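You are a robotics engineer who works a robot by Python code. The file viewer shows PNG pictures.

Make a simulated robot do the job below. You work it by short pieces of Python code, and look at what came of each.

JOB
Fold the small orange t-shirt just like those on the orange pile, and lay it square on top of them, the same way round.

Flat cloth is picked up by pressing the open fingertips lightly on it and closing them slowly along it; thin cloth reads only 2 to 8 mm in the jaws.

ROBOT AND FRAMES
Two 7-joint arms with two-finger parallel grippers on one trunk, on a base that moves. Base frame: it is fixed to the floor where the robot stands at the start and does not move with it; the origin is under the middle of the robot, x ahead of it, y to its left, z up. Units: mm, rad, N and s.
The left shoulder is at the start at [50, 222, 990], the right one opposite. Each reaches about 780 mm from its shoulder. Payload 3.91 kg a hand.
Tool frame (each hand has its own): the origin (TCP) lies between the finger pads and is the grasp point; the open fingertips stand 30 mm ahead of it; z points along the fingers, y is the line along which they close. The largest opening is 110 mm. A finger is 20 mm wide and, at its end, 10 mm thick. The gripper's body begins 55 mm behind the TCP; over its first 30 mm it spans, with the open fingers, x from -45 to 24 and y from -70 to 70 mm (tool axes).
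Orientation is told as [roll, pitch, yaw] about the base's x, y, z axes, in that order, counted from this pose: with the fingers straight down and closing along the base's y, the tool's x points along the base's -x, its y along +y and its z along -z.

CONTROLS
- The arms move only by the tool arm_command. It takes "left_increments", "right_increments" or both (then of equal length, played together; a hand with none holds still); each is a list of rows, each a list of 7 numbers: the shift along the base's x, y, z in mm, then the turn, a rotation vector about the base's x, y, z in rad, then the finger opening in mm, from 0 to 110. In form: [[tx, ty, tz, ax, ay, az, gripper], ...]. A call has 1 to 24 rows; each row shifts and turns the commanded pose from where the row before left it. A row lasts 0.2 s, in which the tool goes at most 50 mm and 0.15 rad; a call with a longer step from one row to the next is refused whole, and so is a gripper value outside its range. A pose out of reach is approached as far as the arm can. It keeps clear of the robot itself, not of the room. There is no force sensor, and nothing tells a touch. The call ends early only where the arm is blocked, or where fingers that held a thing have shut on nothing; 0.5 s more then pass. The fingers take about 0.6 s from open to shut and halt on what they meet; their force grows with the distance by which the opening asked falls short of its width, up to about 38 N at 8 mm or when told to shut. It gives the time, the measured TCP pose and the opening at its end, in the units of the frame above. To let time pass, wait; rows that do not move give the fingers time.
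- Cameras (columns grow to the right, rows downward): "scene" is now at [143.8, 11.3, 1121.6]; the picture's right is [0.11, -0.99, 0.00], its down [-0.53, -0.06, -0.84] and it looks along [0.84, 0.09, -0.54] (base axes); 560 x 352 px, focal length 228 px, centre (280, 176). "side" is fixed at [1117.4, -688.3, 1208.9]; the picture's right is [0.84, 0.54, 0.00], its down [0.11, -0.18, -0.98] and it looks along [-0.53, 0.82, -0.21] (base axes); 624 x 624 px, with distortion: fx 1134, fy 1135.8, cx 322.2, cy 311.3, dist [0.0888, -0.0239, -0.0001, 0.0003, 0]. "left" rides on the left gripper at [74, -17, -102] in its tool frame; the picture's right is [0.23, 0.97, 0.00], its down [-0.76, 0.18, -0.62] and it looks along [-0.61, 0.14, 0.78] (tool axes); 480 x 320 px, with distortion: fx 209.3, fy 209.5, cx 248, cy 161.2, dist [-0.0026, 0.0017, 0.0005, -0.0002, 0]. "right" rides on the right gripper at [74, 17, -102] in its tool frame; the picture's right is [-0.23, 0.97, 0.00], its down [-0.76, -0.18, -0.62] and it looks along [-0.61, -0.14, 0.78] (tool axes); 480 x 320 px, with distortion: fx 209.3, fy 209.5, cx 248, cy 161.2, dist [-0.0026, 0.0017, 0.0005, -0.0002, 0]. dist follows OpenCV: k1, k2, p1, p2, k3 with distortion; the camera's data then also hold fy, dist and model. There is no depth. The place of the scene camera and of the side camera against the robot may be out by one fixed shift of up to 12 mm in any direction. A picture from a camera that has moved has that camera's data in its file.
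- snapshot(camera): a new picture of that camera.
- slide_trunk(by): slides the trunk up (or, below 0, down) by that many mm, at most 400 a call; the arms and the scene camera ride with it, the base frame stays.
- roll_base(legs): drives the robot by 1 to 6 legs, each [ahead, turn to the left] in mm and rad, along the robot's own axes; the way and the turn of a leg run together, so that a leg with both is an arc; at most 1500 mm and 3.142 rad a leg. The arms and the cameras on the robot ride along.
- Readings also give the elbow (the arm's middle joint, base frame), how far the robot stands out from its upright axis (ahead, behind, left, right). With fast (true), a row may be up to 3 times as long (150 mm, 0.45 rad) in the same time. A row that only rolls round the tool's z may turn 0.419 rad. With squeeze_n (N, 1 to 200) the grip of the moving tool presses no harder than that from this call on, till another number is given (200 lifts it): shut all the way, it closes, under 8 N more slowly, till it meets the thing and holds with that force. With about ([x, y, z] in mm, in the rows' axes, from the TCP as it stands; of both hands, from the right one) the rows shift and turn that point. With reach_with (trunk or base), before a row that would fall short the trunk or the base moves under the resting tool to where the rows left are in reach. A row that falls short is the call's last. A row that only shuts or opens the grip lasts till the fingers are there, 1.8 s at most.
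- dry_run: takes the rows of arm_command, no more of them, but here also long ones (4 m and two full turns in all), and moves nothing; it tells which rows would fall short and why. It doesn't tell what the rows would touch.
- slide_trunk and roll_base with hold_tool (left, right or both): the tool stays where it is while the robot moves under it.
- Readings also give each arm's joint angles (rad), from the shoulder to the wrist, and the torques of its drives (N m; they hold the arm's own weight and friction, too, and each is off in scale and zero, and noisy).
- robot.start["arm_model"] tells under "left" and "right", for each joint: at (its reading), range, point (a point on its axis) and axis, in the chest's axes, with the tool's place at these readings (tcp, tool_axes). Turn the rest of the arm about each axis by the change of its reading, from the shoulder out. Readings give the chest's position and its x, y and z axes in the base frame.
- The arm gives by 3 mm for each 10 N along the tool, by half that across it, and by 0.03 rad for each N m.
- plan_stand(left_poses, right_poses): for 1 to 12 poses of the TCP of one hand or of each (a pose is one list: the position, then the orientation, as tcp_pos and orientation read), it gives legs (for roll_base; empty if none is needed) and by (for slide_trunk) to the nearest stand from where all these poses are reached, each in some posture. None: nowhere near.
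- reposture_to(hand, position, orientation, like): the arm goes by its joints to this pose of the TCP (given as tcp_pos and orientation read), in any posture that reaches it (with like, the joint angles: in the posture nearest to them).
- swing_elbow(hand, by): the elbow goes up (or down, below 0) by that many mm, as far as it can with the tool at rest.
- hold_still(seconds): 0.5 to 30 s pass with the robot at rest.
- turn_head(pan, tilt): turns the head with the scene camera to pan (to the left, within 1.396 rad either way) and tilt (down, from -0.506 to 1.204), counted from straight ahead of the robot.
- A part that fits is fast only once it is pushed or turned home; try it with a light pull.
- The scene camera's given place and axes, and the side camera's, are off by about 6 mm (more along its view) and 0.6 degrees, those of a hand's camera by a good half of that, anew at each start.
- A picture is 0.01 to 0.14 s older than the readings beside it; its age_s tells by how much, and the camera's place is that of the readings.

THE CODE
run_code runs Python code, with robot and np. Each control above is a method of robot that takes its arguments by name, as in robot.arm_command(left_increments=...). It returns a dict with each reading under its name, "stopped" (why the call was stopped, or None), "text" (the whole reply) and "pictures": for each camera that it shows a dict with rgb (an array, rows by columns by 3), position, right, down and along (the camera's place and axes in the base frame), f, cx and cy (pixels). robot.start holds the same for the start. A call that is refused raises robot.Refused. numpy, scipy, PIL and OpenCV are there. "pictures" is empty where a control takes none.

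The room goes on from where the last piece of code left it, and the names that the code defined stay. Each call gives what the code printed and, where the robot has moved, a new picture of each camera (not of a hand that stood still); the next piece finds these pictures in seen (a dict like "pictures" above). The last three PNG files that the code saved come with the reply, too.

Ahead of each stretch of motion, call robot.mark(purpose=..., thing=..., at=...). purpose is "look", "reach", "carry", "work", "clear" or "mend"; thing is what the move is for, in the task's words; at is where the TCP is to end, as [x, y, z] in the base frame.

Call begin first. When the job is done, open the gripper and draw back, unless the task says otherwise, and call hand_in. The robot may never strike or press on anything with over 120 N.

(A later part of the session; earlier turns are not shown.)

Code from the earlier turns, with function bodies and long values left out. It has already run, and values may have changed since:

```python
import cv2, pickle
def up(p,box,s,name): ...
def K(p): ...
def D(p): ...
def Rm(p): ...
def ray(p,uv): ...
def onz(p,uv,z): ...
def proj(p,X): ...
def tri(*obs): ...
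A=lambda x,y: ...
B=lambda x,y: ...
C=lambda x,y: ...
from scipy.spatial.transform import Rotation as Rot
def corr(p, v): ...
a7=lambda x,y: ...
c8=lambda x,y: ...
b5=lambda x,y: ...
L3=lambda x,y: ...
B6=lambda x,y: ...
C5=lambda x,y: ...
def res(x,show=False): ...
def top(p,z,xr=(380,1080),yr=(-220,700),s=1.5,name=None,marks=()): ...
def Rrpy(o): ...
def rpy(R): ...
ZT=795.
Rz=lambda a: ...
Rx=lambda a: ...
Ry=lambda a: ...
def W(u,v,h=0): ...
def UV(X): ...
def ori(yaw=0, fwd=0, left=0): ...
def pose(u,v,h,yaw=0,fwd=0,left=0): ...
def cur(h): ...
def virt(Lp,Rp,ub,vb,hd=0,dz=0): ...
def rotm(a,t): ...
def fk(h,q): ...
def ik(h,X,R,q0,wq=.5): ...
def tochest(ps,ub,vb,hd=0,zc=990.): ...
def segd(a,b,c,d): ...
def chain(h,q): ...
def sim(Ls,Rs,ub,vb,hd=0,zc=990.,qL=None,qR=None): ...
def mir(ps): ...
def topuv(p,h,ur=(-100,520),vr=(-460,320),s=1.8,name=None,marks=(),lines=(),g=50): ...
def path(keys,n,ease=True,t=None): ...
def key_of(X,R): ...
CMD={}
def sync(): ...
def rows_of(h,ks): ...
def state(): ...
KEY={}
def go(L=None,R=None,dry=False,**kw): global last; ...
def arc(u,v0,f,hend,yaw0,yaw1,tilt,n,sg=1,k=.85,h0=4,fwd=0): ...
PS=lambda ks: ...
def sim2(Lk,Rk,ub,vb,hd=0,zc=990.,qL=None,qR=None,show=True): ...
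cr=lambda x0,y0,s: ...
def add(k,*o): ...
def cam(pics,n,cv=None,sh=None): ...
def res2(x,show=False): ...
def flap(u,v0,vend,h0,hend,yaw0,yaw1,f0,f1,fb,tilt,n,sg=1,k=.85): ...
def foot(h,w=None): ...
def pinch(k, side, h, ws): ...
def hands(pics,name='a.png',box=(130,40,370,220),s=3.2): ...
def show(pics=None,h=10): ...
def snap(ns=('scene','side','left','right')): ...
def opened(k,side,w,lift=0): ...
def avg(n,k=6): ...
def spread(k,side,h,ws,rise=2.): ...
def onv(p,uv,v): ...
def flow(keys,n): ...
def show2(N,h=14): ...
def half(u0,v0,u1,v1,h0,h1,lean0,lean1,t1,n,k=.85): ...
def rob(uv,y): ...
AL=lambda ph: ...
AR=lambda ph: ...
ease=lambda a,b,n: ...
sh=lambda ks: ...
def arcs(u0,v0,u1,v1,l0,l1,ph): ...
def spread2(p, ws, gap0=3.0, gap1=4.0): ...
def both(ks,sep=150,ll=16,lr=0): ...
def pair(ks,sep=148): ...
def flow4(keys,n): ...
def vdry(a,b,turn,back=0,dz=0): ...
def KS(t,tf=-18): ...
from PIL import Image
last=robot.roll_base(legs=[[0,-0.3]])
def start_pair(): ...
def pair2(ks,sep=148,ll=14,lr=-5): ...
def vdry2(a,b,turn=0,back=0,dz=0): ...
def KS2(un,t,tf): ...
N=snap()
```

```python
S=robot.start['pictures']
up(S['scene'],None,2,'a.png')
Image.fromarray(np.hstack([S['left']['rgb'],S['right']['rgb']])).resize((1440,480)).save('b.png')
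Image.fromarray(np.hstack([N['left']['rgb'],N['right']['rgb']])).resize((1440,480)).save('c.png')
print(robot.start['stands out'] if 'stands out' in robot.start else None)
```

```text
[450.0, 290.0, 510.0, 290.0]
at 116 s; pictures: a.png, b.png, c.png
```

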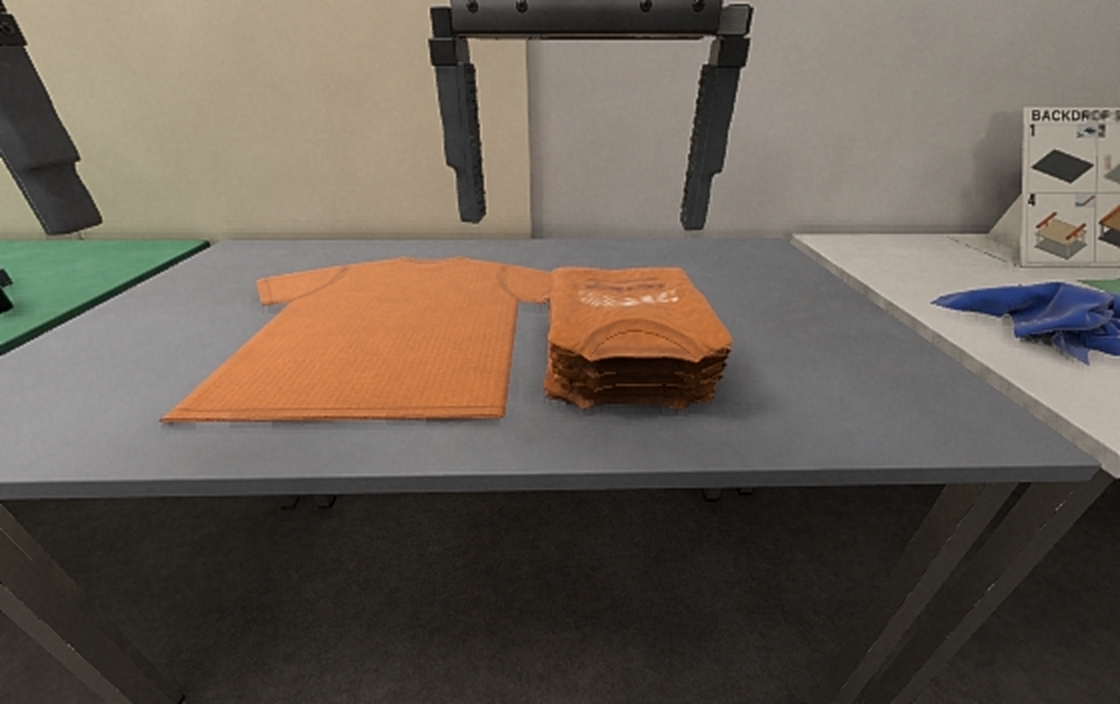

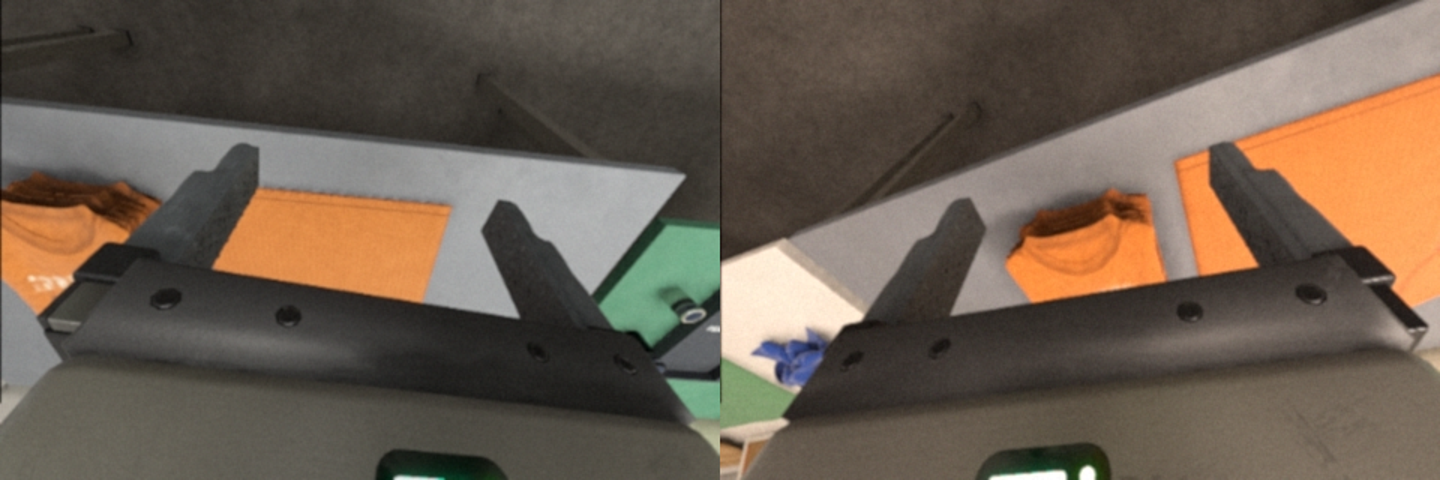

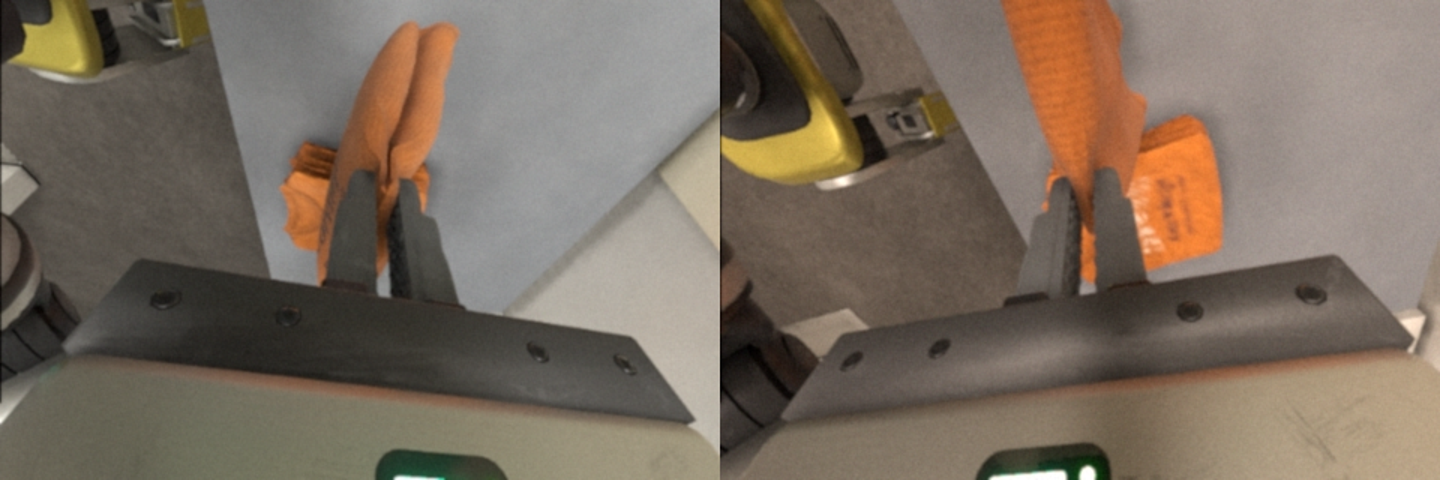

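```python
robot.mark(purpose="carry",thing="small orange t-shirt",at=[float(t) for t in W(-55,-329-74,305)])
last=robot.roll_base(legs=[[-36,-0.14]]);sync()
print(last['stopped'],last['robot x, y, heading'],UV(last['chest position']))
for h in('left','right'):KEY[h]=np.r_[key_of(*CMD[h]),0]
state()
N=snap()
for un,t,tf in((-58,-20,-14),(-58,-12,-12),(-58,-28,-14),(-66,-20,-18)):
    a,b=pair2(KS2(un,t,tf));print((un,t,tf),vdry2(a,b)[:250])
topuv(cam(N,'scene'),82,(-100,320),(-520,-120),2.2,'t.png')
```

```text
None [265.8, 255.0, -0.156] [-230.61550129    5.85666831  354.2       ]
left key [ 103.1  -50.2  337.9 -103.8   13.8    0.3] w 8.4 err [0. 0. 0.] q [2.269, 0.569, -1.676, 1.916, 2.257, -1.398, -0.197] tq [10.09, 0.32, 4.83, -3.41, 0.02, 0.19, -0.02] elb [113. 288. 521.]
right key [  64.8 -193.   338.1 -103.9   -5.1    0.2] w 8.1 err [0. 0. 0.] q [2.327, 0.679, -1.742, 1.936, -0.887, 1.578, -0.372] tq [7.93, -2.16, 6.7, -2.56, -0.15, -0.11, -0.12] elb [-118. -436.  519.]
(-58, -20, -14) every row is in reach
(-58, -12, -12) every row is in reach
(-58, -28, -14) every row is in reach
(-66, -20, -18) every row is in reach
at 118 s; pictures: scene, right, left, side, t.png
```

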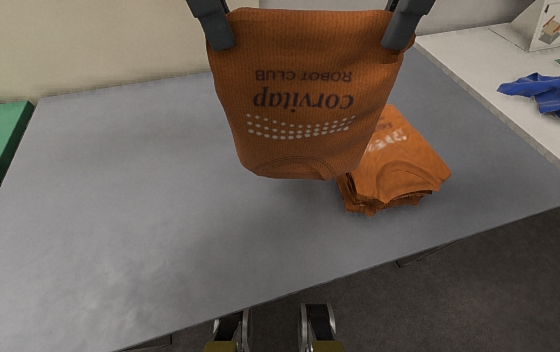

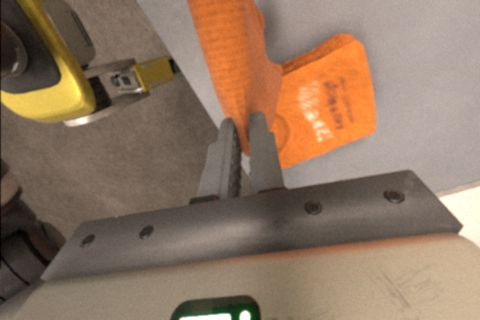

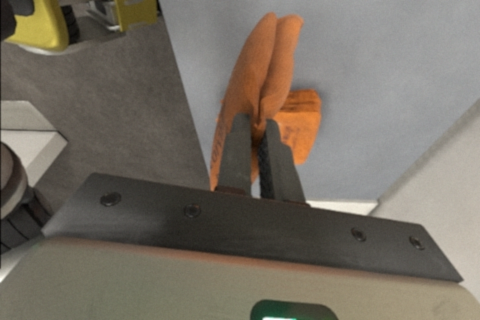

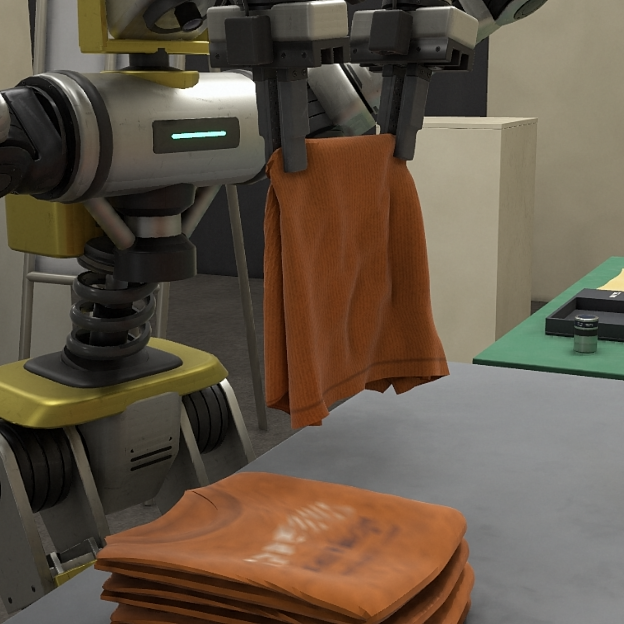

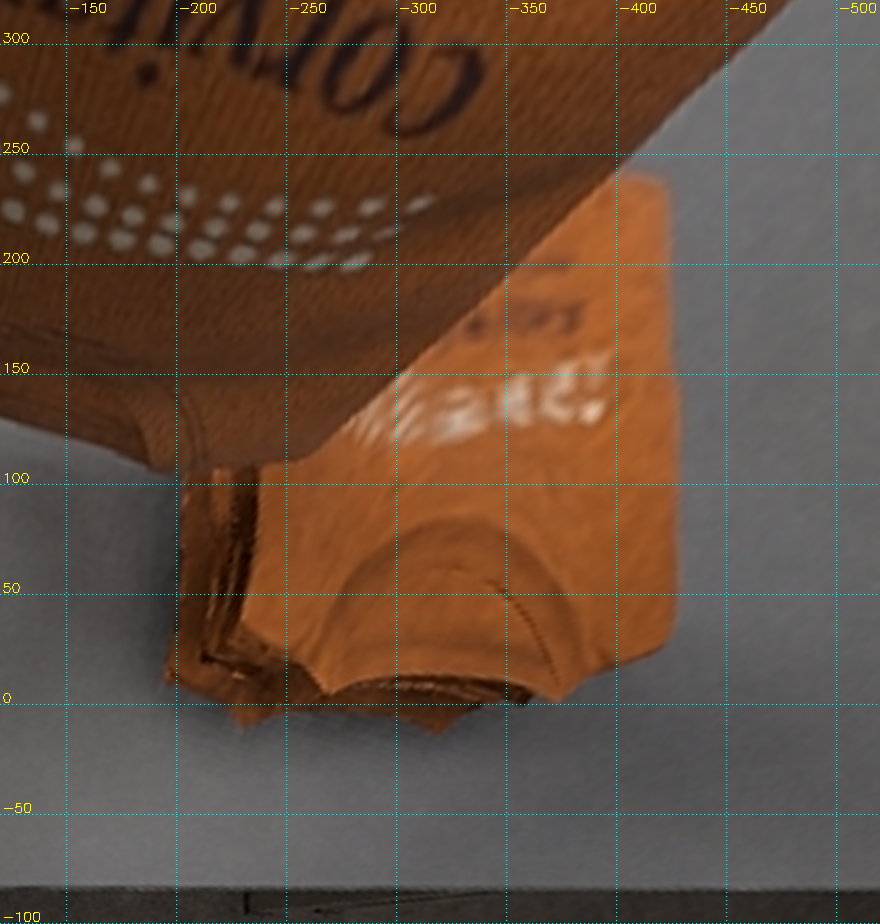

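```python
def pair3(ks,sep=148,ll=14,lr=-5):
    A=[];B=[]
    for u,v,h,y,t in ks:
        d=Rz(np.radians(y))@np.array([1,sep/2,0.])
        A.append(np.array([u+d[0],v+d[1],h,-90+y,ll,t,0.]));B.append(np.array([u-d[0],v-d[1],h,-90+y,lr,t,0.]))
    return A,B
def flow5(keys,n):
    ks=flow([[k[0],k[1],k[2],k[3],0,k[4],0] for k in keys],n);return [[k[0],k[1],k[2],k[3],k[5]] for k in ks]
l,r=KEY['left'],KEY['right'];c=(l+r)/2
k0=[c[0],c[1],c[2],c[3]+90,c[5]]
print(np.round(k0,1),np.round(pair3([k0]),1))
ks=flow5([k0,[25,-232,338,-7,-9],[-34,-308,331,-1.5,-17],[-56,-329,312,0,-20]],16)
a,b=pair3(ks)
go(a,b,dry=True)
```

```text
[  83.9 -121.6  338.   -13.9    0.3] [[[ 102.6  -50.   338.  -103.9   14.     0.3    0. ]]

 [[  65.3 -193.2  338.  -103.9   -5.     0.3    0. ]]]
max step [(np.float64(25.9), np.float64(0.044)), (np.float64(24.4), np.float64(0.044))] every row is in reach
at 119 s; pictures: scene, side
```

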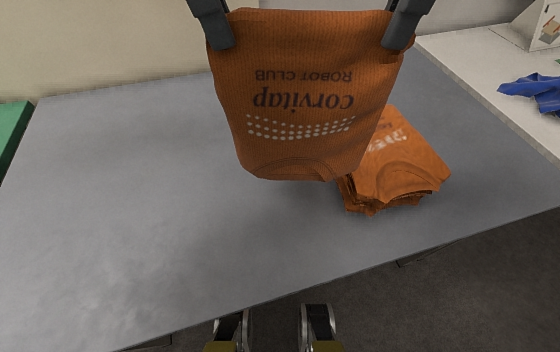

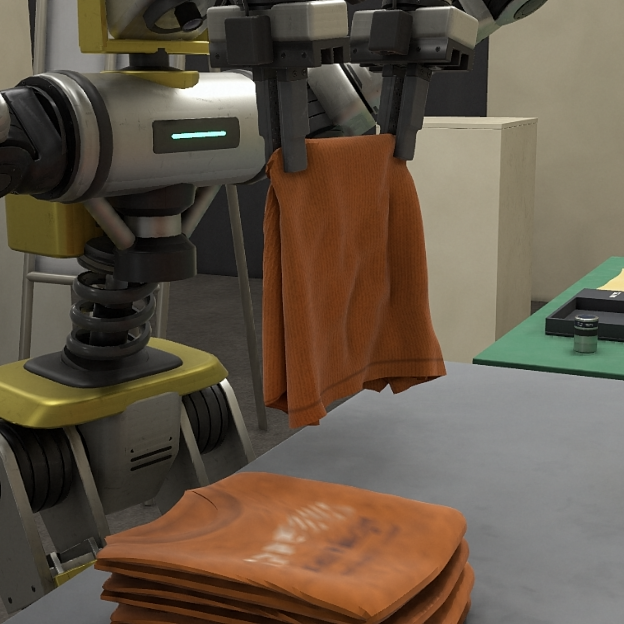

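```python
robot.mark(purpose="carry",thing="small orange t-shirt",at=[float(t) for t in pose(*b[-1][:6])[0]])
go(a,b)
N=snap()
up(N['side'],(0,60,480,624),2,'a.png')
```

```text
t 122.6 stopped None
left key [ -54.5 -254.9  311.6  -90.2   14.3  -19.9] w 8.1 err [ 0.4  0.3 -0.5] q [2.164, -0.15, -1.593, 1.489, 2.424, -1.173, 0.305] tq [10.73, 4.69, 5.26, -3.14, 0.27, 0.29, 0.04] elb [ 94.  77. 517.]
right key [ -57.3 -403.1  311.6  -89.9   -5.   -19.9] w 8.1 err [-0.3 -0.1 -0.4] q [2.744, 1.171, -2.4, 1.925, -0.901, 2.011, -1.166] tq [5.22, -11.47, 7.19, -1.75, 0.07, 0.33, -0.13] elb [-257. -498.  467.]
at 123 s; pictures: scene, right, left, side, a.png
```

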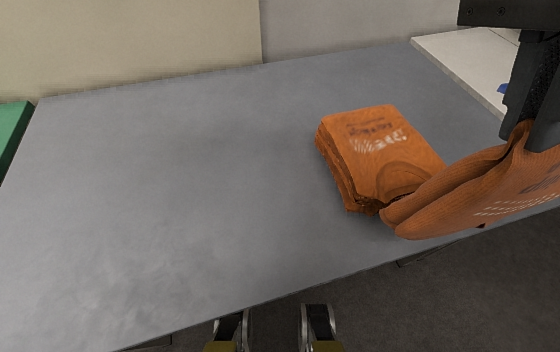

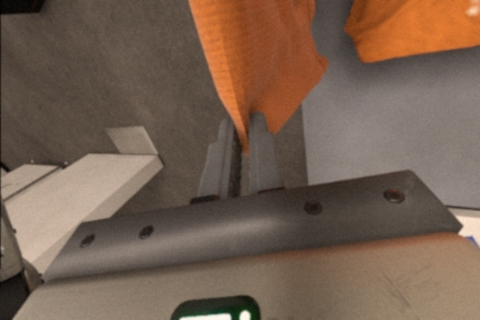

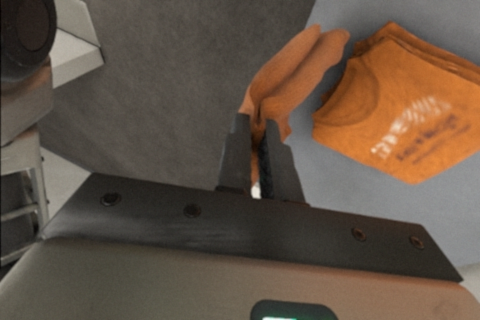

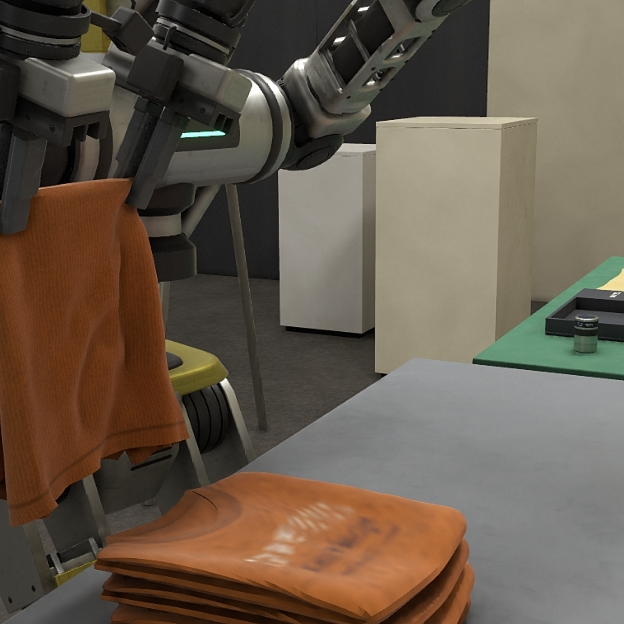

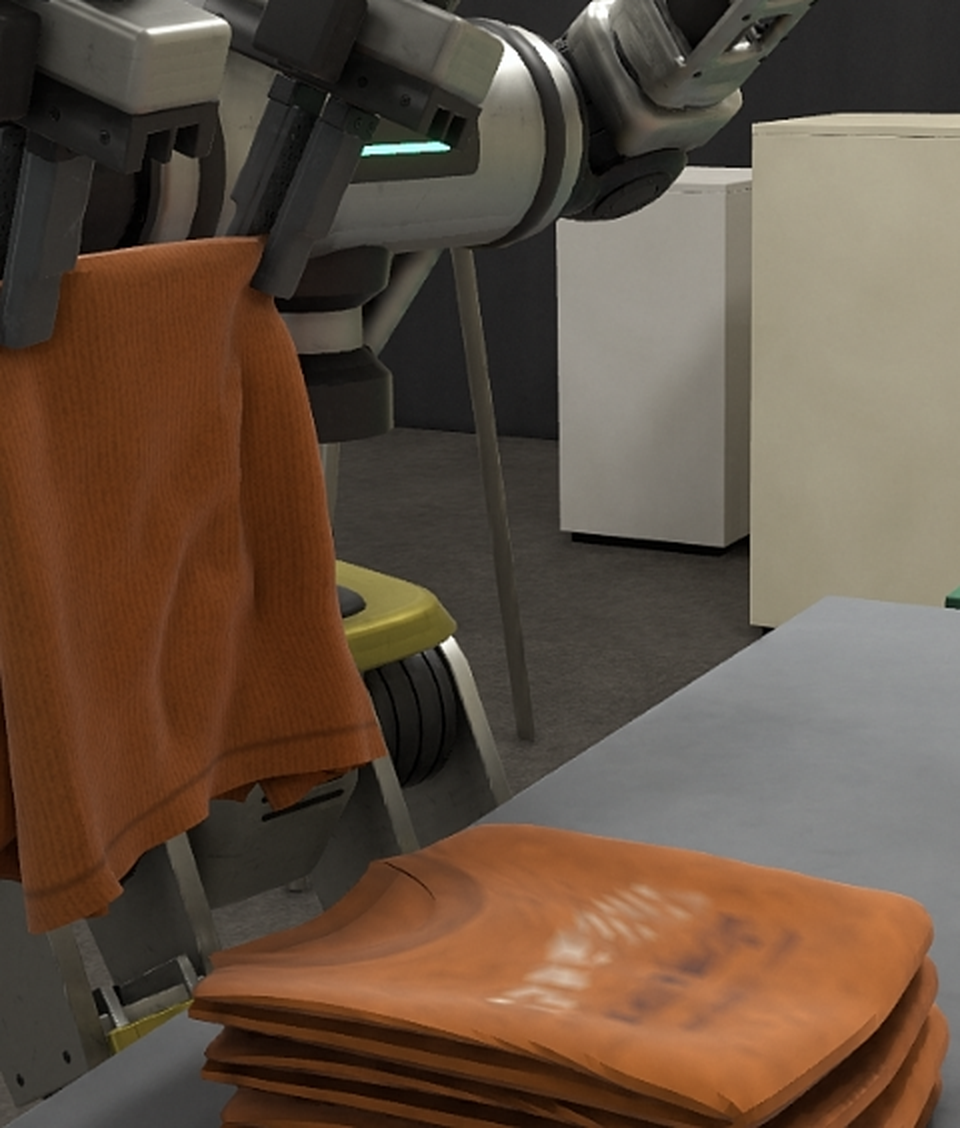

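```python
def KS3(tf,t=-20): return [[-48,-329,275,t],[25,-329,250,t],[100,-329,213,t],[162,-329,166,(t+tf)/2],[206,-329,124,tf],[228,-329,106,tf],[250,-329,104,tf/2],[268,-329,108,-2]]
for dz in(0,-60,-120):
  for ll,lr in((14,-5),(20,-5),(20,3),(8,-5)):
    for tf in(-18,-26,-35):
        a,b=pair2(KS3(tf),148,ll,lr);print(dz,ll,lr,tf,vdry2(a,b,0,0,dz)[:230])
```

```text
0 14 -5 -18 every row is in reach
0 14 -5 -26 left hand: row 6, 7 (row 6: joint 2 at its end; short by 29.0 mm and 0.0 rad) | right hand: row 6, 7 (row 6: the arm is stretched; short by 20.0 mm and 0.0 rad)
0 14 -5 -35 left hand: row 5, 6, 7 (row 5: joint 2 at its end; short by 27.0 mm and 0.052 rad) | right hand: row 5, 6, 7 (row 5: joint 3, 6 at its end; short by 22.0 mm and 0.052 rad)
0 20 -5 -18 every row is in reach
0 20 -5 -26 right hand: row 6, 7 (row 6: the arm is stretched; short by 20.0 mm and 0.0 rad)
0 20 -5 -35 left hand: row 5, 6, 7 (row 5: the arm is stretched; short by 7.0 mm and 0.017 rad) | right hand: row 5, 6, 7 (row 5: joint 3, 6 at its end; short by 22.0 mm and 0.052 rad)
0 20 3 -18 every row is in reach
0 20 3 -26 right hand: row 6 (row 6: the arm is stretched; short by 9.0 mm and 0.0 rad)
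0 20 3 -35 left hand: row 5, 6, 7 (row 5: the arm is stretched; short by 7.0 mm and 0.017 rad) | right hand: row 5, 6, 7 (row 5: joint 6 at its end; short by 15.0 mm and 0.035 rad)
0 8 -5 -18 left hand: row 6, 7 (row 6: joint 2 at its end; short by 26.0 mm and 0.0 rad)
0 8 -5 -26 left hand: row 5, 6, 7, 8 (row 5: joint 2 at its end; short by 30.0 mm and 0.017 rad) | right hand: row 6, 7 (row 6: the arm is stretched; short by 20.0 mm and 0.0 rad)
0 8 -5 -35 left hand: row 5, 6, 7, 8 (row 5: joint 2 at its end; short by 52.0 mm and 0.105 rad) | right hand: row 5, 6, 7 (row 5: joint 3, 6 at its end; short by 22.0 mm and 0.052 rad)
-60 14 -5 -18 every row is in reach
-60 14 -5 -26 left hand: row 6, 7 (row 6: joint 2 at its end; short by 27.0 mm and 0.0 rad) | right hand: row 6, 7 (row 6: joint 6 at its end; short by 19.0 mm and 0.0 rad)
-60 14 -5 -35 left hand: row 5, 6, 7 (row 5: joint 2 at its end; short by 27.0 mm and 0.052 rad) | right hand: row 5, 6, 7 (row 5: joint 3, 6 at its end; short by 28.0 mm and 0.052 rad)
-60 20 -5 -18 every row is in reach
-60 20 -5 -26 right hand: row 6, 7 (row 6: joint 6 at its end; short by 19.0 mm and 0.0 rad)
-60 20 -5 -35 left hand: row 5, 6, 7 (row 5: the arm is stretched; short by 4.0 mm and 0.0 rad) | right hand: row 5, 6, 7 (row 5: joint 3, 6 at its end; short by 28.0 mm and 0.052 rad)
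-60 20 3 -18 every row is in reach
-60 20 3 -26 right hand: row 6 (row 6: joint 6 at its end; short by 7.0 mm and 0.0 rad)
-60 20 3 -35 left hand: row 5, 6, 7 (row 5: the arm is stretched; short by 4.0 mm and 0.0 rad) | right hand: row 5, 6, 7 (row 5: joint 3, 6 at its end; short by 16.0 mm and 0.035 rad)
-60 8 -5 -18 left hand: row 6, 7 (row 6: joint 2 at its end; short by 25.0 mm and 0.0 rad)
-60 8 -5 -26 left hand: row 5, 6, 7, 8 (row 5: joint 2 at its end; short by 32.0 mm and 0.035 rad) | right hand: row 6, 7 (row 6: joint 6 at its end; short by 19.0 mm and 0.0 rad)
-60 8 -5 -35 left hand: row 5, 6, 7, 8 (row 5: joint 2 at its end; short by 54.0 mm and 0.122 rad) | right hand: row 5, 6, 7 (row 5: joint 3, 6 at its end; short by 28.0 mm and 0.052 rad)
-120 14 -5 -18 right hand: row 1 (row 1: joint 3, 6 at its end; short by 37.0 mm and 0.0 rad)
-120 14 -5 -26 left hand: row 5, 6, 7 (row 5: joint 2 at its end; short by 9.0 mm and 0.0 rad) | right hand: row 1, 5, 6, 7 (row 1: joint 3, 6 at its end; short by 37.0 mm and 0.0 rad)
-120 14 -5 -35 left hand: row 5, 6, 7, 8 (row 5: joint 2 at its end; short by 37.0 mm and 0.087 rad) | right hand: row 1, 5, 6, 7 (row 1: joint 3, 6 at its end; short by 37.0 mm and 0.0 rad)
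-120 20 -5 -18 right hand: row 1 (row 1: joint 3, 6 at its end; short by 37.0 mm and 0.0 rad)
-120 20 -5 -26 right hand: row 1, 5, 6, 7 (row 1: joint 3, 6 at its end; short by 37.0 mm and 0.0 rad)
-120 20 -5 -35 left hand: row 5, 6, 7 (row 5: the arm is stretched; short by 8.0 mm and 0.017 rad) | right hand: row 1, 5, 6, 7 (row 1: joint 3, 6 at its end; short by 37.0 mm and 0.0 rad)
-120 20 3 -18 right hand: row 1 (row 1: joint 1, 3, 6 at its end; short by 29.0 mm and 0.052 rad)
-120 20 3 -26 right hand: row 1, 6 (row 1: joint 1, 3, 6 at its end; short by 29.0 mm and 0.052 rad)
-120 20 3 -35 left hand: row 5, 6, 7 (row 5: the arm is stretched; short by 8.0 mm and 0.017 rad) | right hand: row 1, 5, 6, 7 (row 1: joint 1, 3, 6 at its end; short by 29.0 mm and 0.052 rad)
-120 8 -5 -18 left hand: row 5, 6, 7, 8 (row 5: joint 2 at its end; short by 17.0 mm and 0.0 rad; the last pose is in reach with the trunk moved by 50.0 mm) | right hand: row 1 (row 1: joint 3, 6 at its end; short by 37.0 mm and 0.0 rad)
-120 8 -5 -26 left hand: row 5, 6, 7, 8 (row 5: joint 2 at its end; short by 51.0 mm and 0.052 rad; the last pose is in reach with the trunk moved by 50.0 mm) | right hand: row 1, 5, 6, 7 (row 1: joint 3, 6 at its end; short by 37.0 mm and 0.0 
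-120 8 -5 -35 left hand: row 4, 5, 6, 7, 8 (row 4: joint 2 at its end; short by 7.0 mm and 0.017 rad; the last pose is in reach with the trunk moved by 50.0 mm) | right hand: row 1, 5, 6, 7 (row 1: joint 3, 6 at its end; short by 37.0 mm and 0.
at 123 s; pictures: scene, side
```

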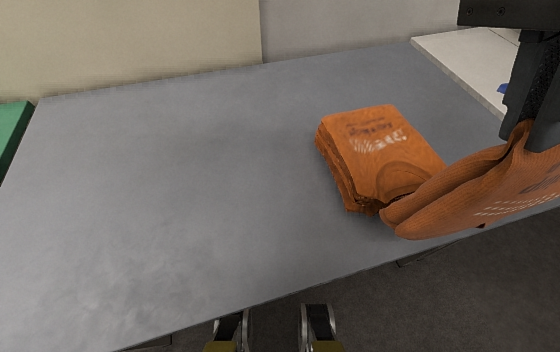

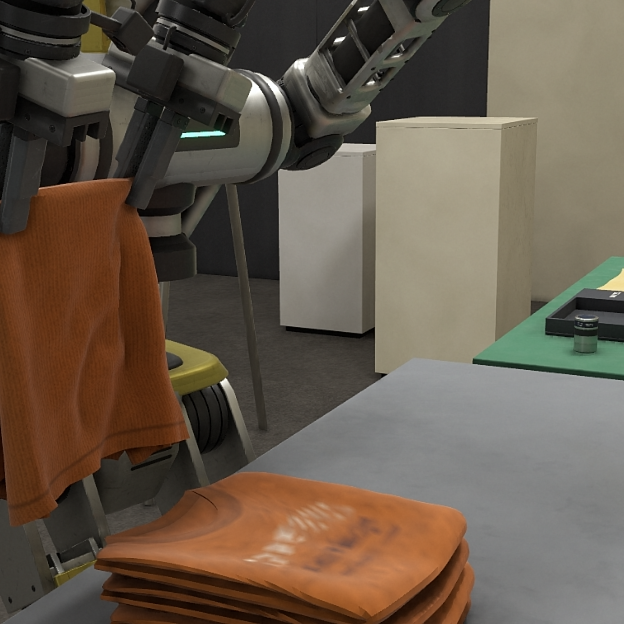

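```python
ks=flow4([[-56,-329,312,-20],[-40,-329,275,-20],[25,-329,250,-20],[100,-329,213,-20],[160,-329,168,-19],[200,-329,130,-18]],22)
a,b=pair2(ks)
go(a,b,dry=True)
robot.mark(purpose="carry",thing="small orange t-shirt",at=[float(t) for t in pose(*b[-1][:6])[0]])
go(a,b)
N=snap()
up(N['side'],(40,330,540,624),2.4,'a.png')
topuv(cam(N,'scene'),100,(-100,320),(-520,-120),2.2,'t.png')
```

```text
max step [(np.float64(23.5), np.float64(0.006)), (np.float64(23.5), np.float64(0.006))] every row is in reach
t 128.1 stopped None
left key [ 199.8 -255.4  129.4  -90.2   13.8  -17.8] w 8.1 err [-1.2 -0.7 -0.6] q [1.632, -0.201, -1.841, 0.705, 2.213, -1.347, -0.445] tq [16.17, 1.09, 3.87, -1.7, 0.2, 0.08, 0.0] elb [134.  51. 366.]
right key [ 198.6 -402.4  130.   -89.9   -5.2  -18.2] w 8.1 err [-0.4  0.5 -0. ] q [1.772, 0.457, -2.155, 0.862, -1.007, 1.644, -1.552] tq [12.89, -0.44, 5.27, -1.52, -0.11, 0.15, -0.13] elb [ -16. -409.  398.]
at 128 s; pictures: scene, right, left, side, a.png, t.png
```

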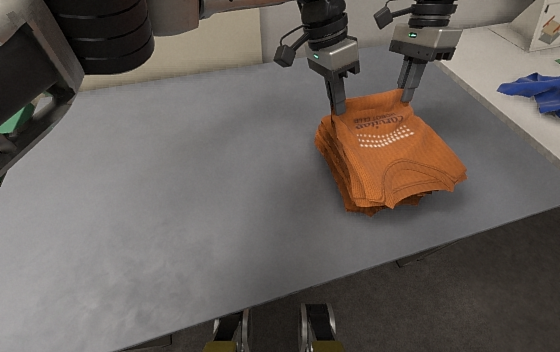

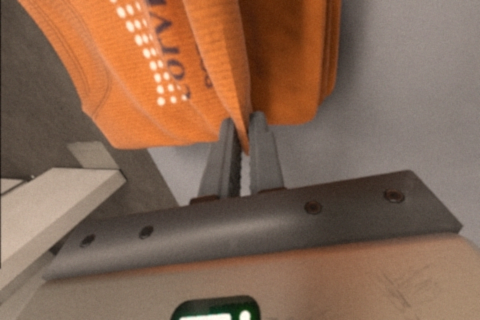

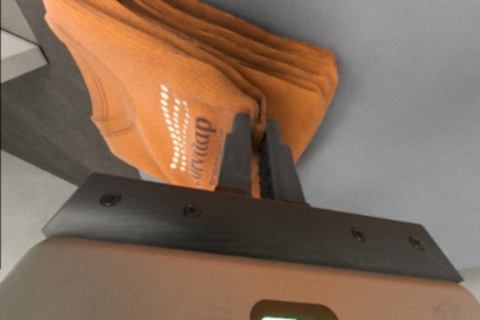

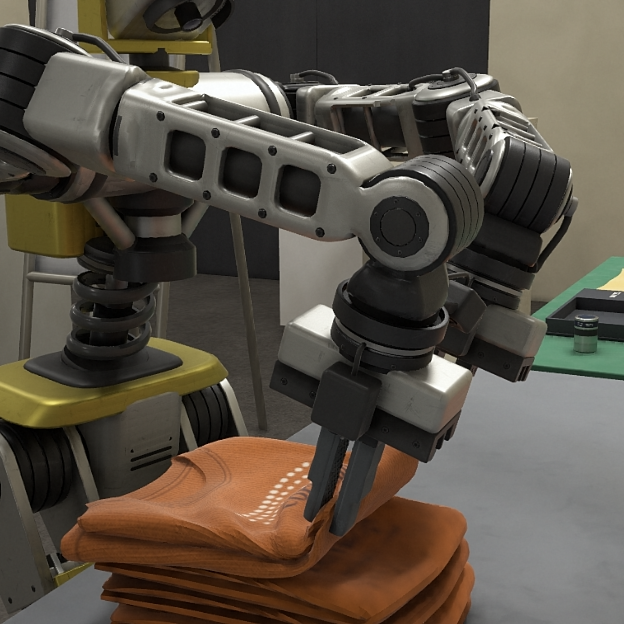

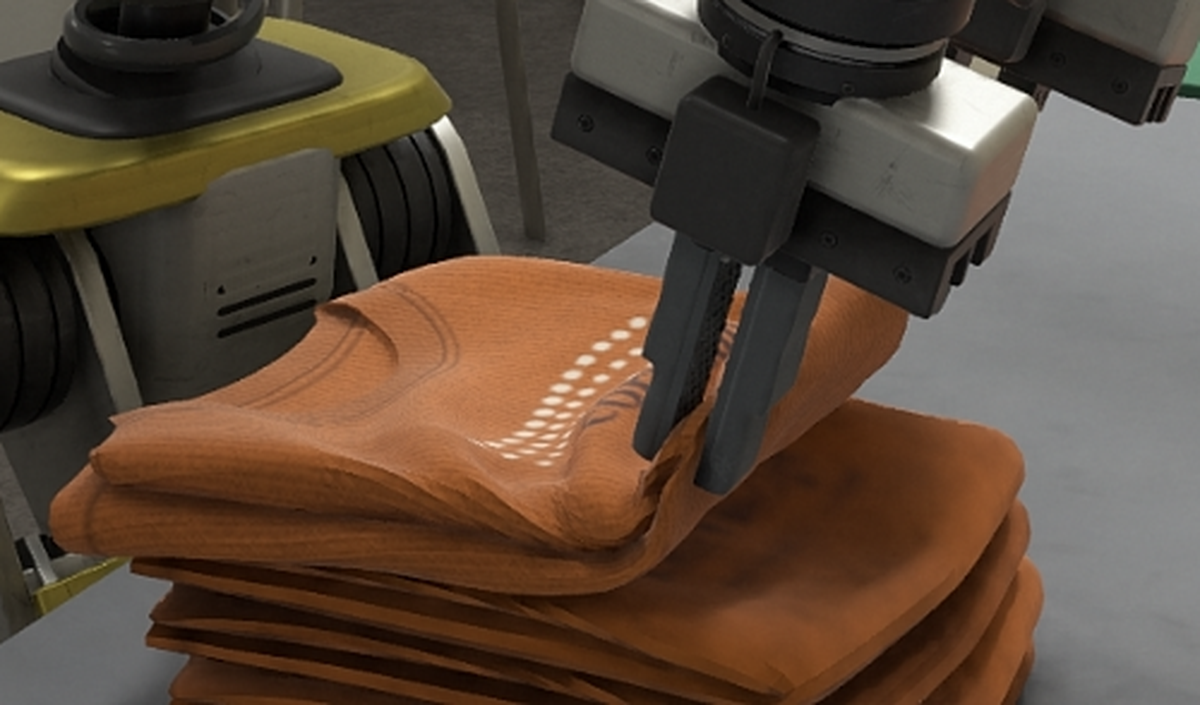

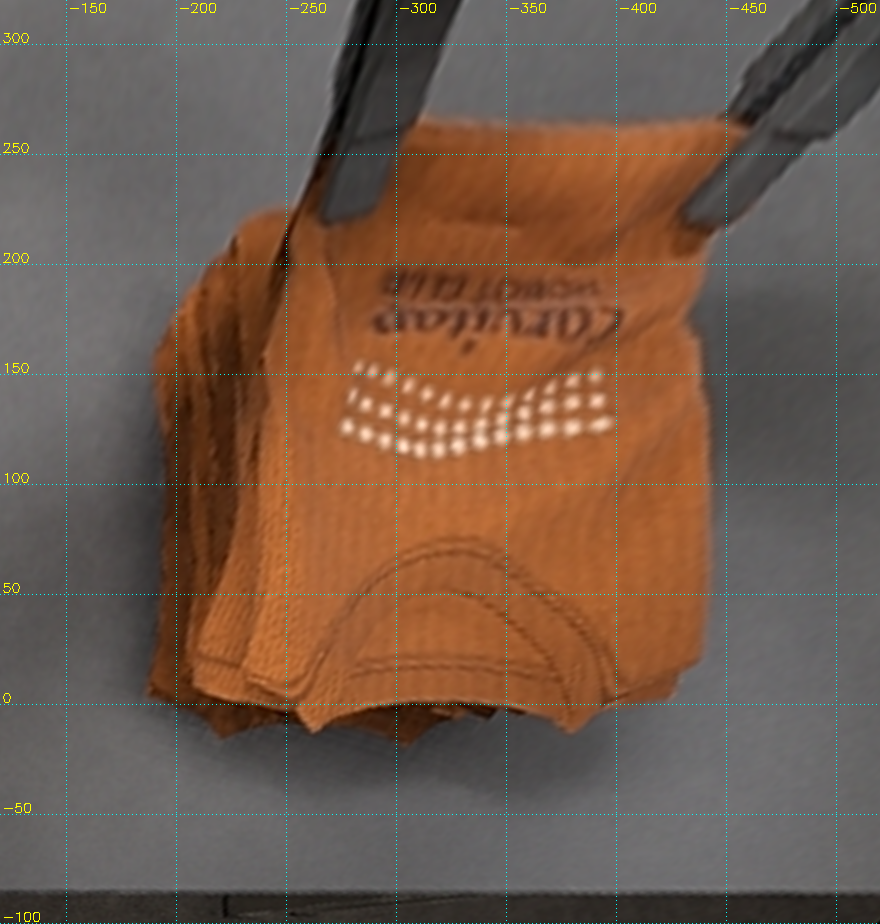

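```python
up(N['scene'],(300,70,490,230),6,'a.png')
up(N['side'],(40,420,300,624),4.5,'b.png')
Image.fromarray(np.vstack([cv2.resize(N[h]['rgb'][0:200,20:360],None,fx=3,fy=3,interpolation=cv2.INTER_CUBIC) for h in('left','right')])).save('c.png')
```

```text
at 128 s; pictures: a.png, b.png, c.png
```

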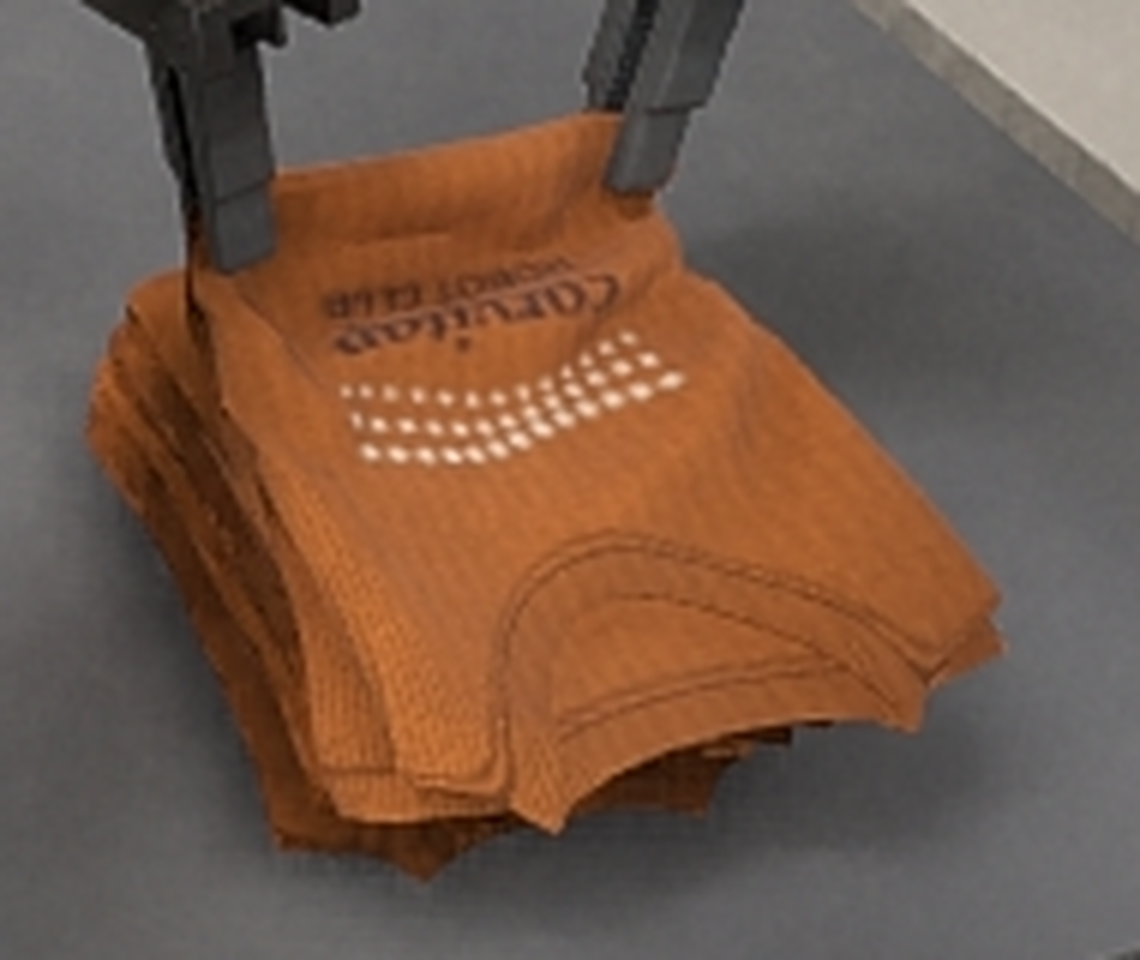

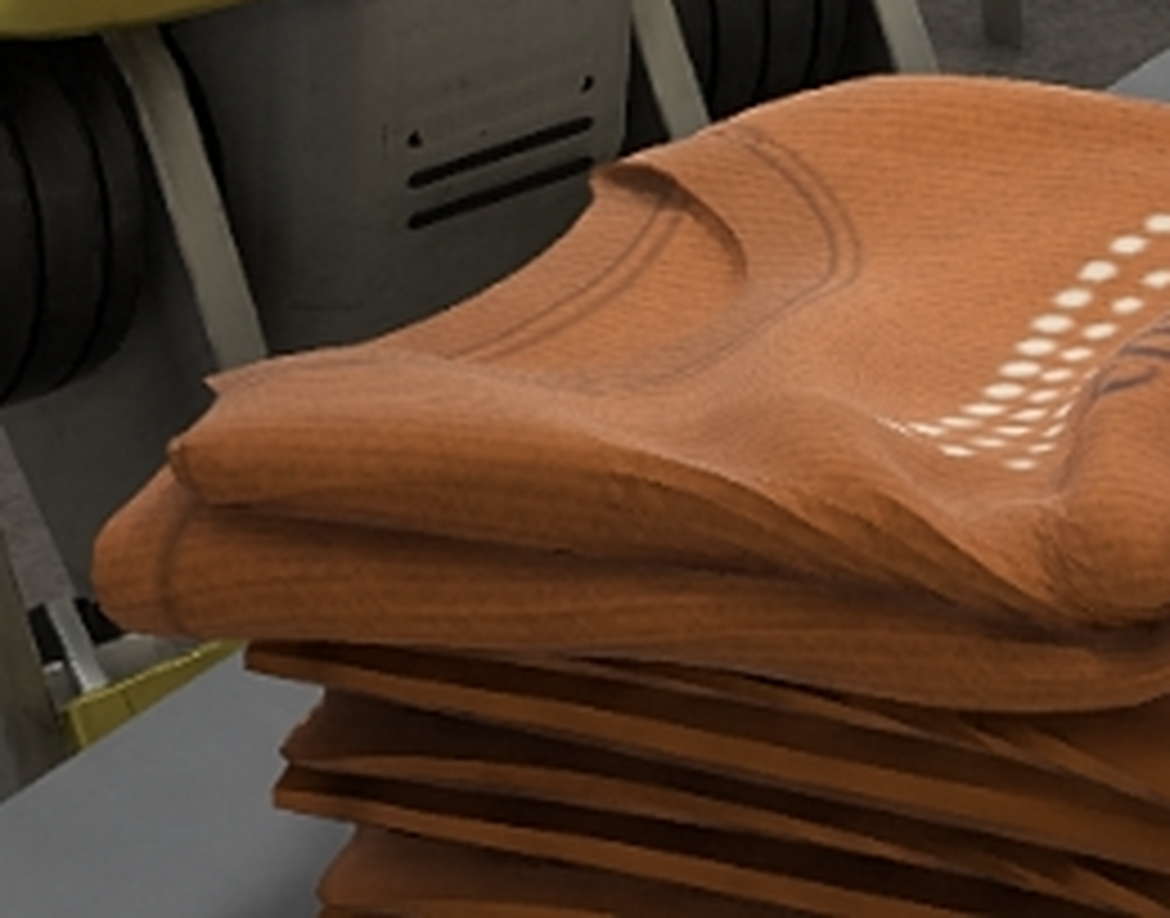

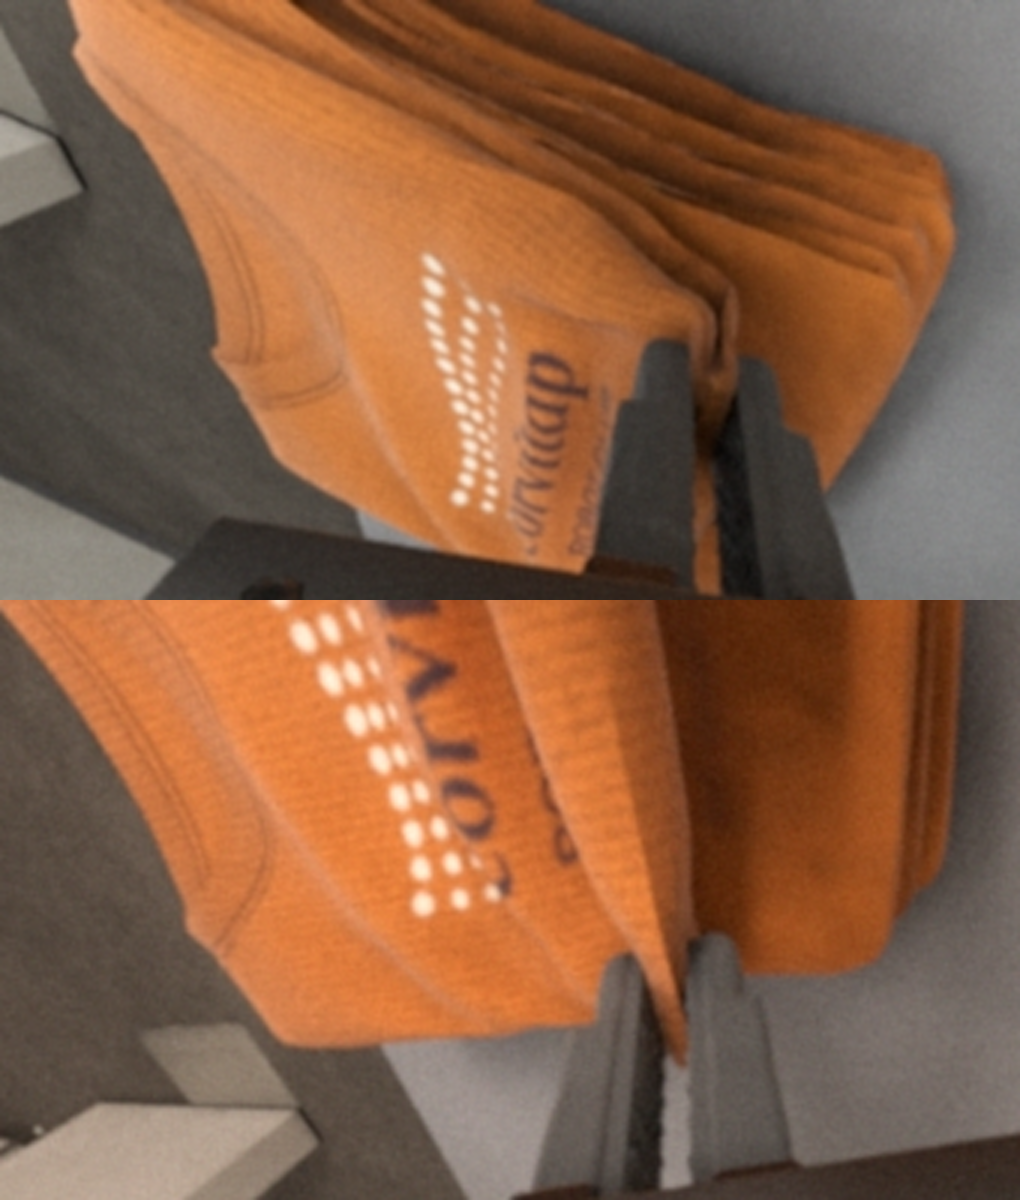

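```python
sc=cam(N,'scene');sd=cam(N,'side');lc=cam(N,'left');rc=cam(N,'right')
A=cr(300,70,6);B=cr(40,420,4.5);Cl=cr(20,0,3);Cr=lambda x,y:cr(20,0,3)(x,y-600)
def T(n,*o):
    X,e=tri(*o);print(n,UV(X).round(1),e);return UV(X)
T('R collar',(sc,A(914,730)),(sd,B(204,381)))
T('R collar+hands',(sc,A(914,730)),(sd,B(204,381)),(lc,Cl(213,352)),(rc,Cr(186,925)))
T('L collar',(sc,A(556,833)),(sd,B(592,176)))
T('R shoulder',(sc,A(1001,600)),(sd,B(180,475)))
T('R shoulder+r',(sc,A(1001,600)),(sd,B(180,475)),(rc,Cr(285,1043)))
T('R hem',(sc,A(1004,650)),(sd,B(105,615)))
for h in(90,100,110):
    print(h,'L shoulder',UV(onz(sc,A(405,775),ZT+h)).round(),'L hem',UV(onz(sc,A(338,818),ZT+h)).round())
# the pile's own corners, from this side picture and the last scene picture with the pile free
print('pile R shoulder on v=-427',onv(sd,B(246,660),-427))
topuv(sc,112,(-60,300),(-480,-160),2.8,'t.png')
```

```text
R collar [ -12.9 -380.2   99.8] [0.5, 0.5]
R collar+hands [ -12.8 -380.3   99.7] [0.5, 0.5, 0.3, 0.3]
L collar [ -12.1 -263.6   97.9] [0.1, 0.1]
R shoulder [  16.7 -428.   106.9] [1.0, 1.0]
R shoulder+r [  16.2 -427.6  107.9] [0.5, 1.9, 1.7]
R hem [   8.9 -438.5   86.7] [1.5, 1.5]
90 L shoulder [  19. -237.   90.] L hem [  12. -212.   90.]
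100 L shoulder [  15. -231.  100.] L hem [   8. -207.  100.]
110 L shoulder [  11. -225.  110.] L hem [   5. -202.  110.]
pile R shoulder on v=-427 [  28.3 -427.    77.6]
at 128 s; pictures: t.png
```

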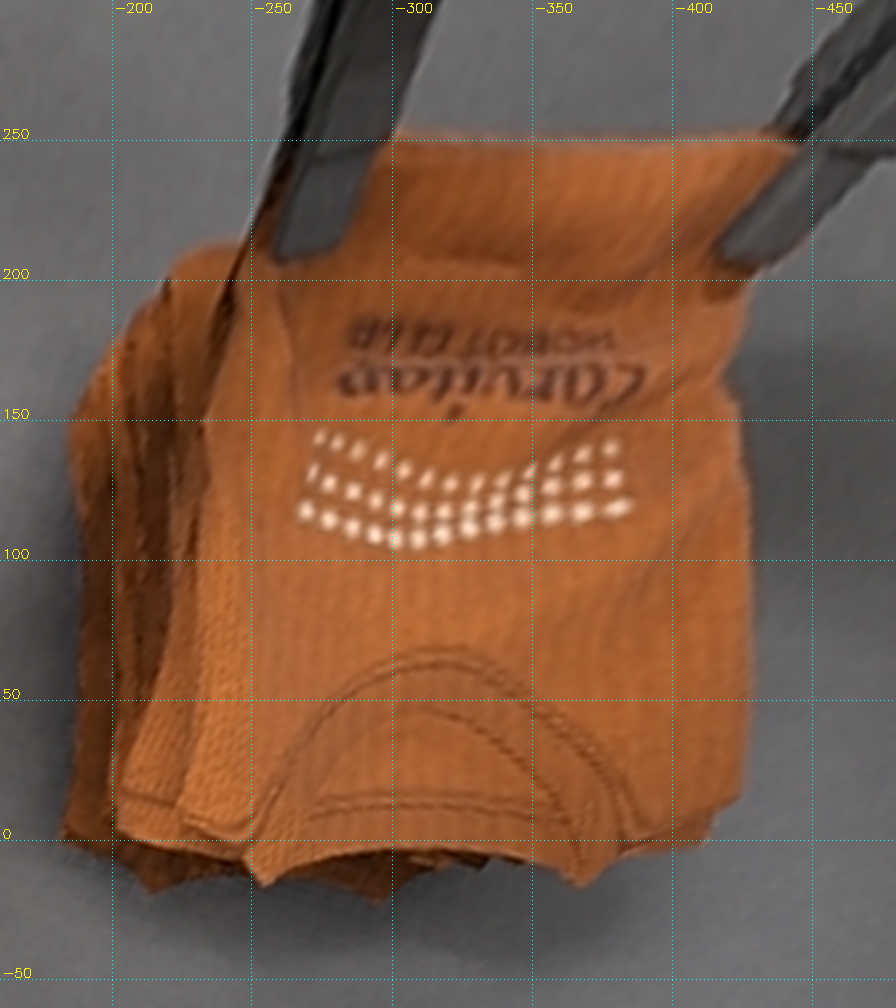

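```python
ks=flow4([[200,-329,130,-18],[212,-329.5,119,-18],[220,-330,105,-18]],7)
a,b=pair2(ks)
go(a,b,dry=True)
robot.mark(purpose="carry",thing="small orange t-shirt",at=[float(t) for t in pose(*b[-1][:6])[0]])
go(a,b)
N=snap()
up(N['side'],(40,400,540,624),2.4,'a.png')
topuv(cam(N,'scene'),100,(-60,300),(-480,-160),2.8,'t.png')
hands(N,'b.png',(90,0,370,200),2.6)
```

```text
max step [(np.float64(7.3), np.float64(0.0)), (np.float64(7.3), np.float64(0.0))] every row is in reach
t 129.9 stopped None
left key [ 220.6 -256.   105.3  -90.1   13.9  -17.9] w 8.4 err [-0.4 -0.2  0.3] q [1.546, -0.295, -1.838, 0.449, 2.192, -1.405, -0.585] tq [15.04, -0.21, 2.44, -1.37, 0.0, 0.03, 0.0] elb [118.  28. 342.]
right key [ 218.5 -403.9  105.6  -90.    -5.1  -18.2] w 8.1 err [-0.4  0.   0.6] q [1.665, 0.347, -2.143, 0.627, -1.009, 1.663, -1.646] tq [12.54, -0.7, 3.66, -1.92, -0.19, 0.05, -0.21] elb [   7. -382.  370.]
at 130 s; pictures: scene, right, left, side, a.png, t.png, b.png
```

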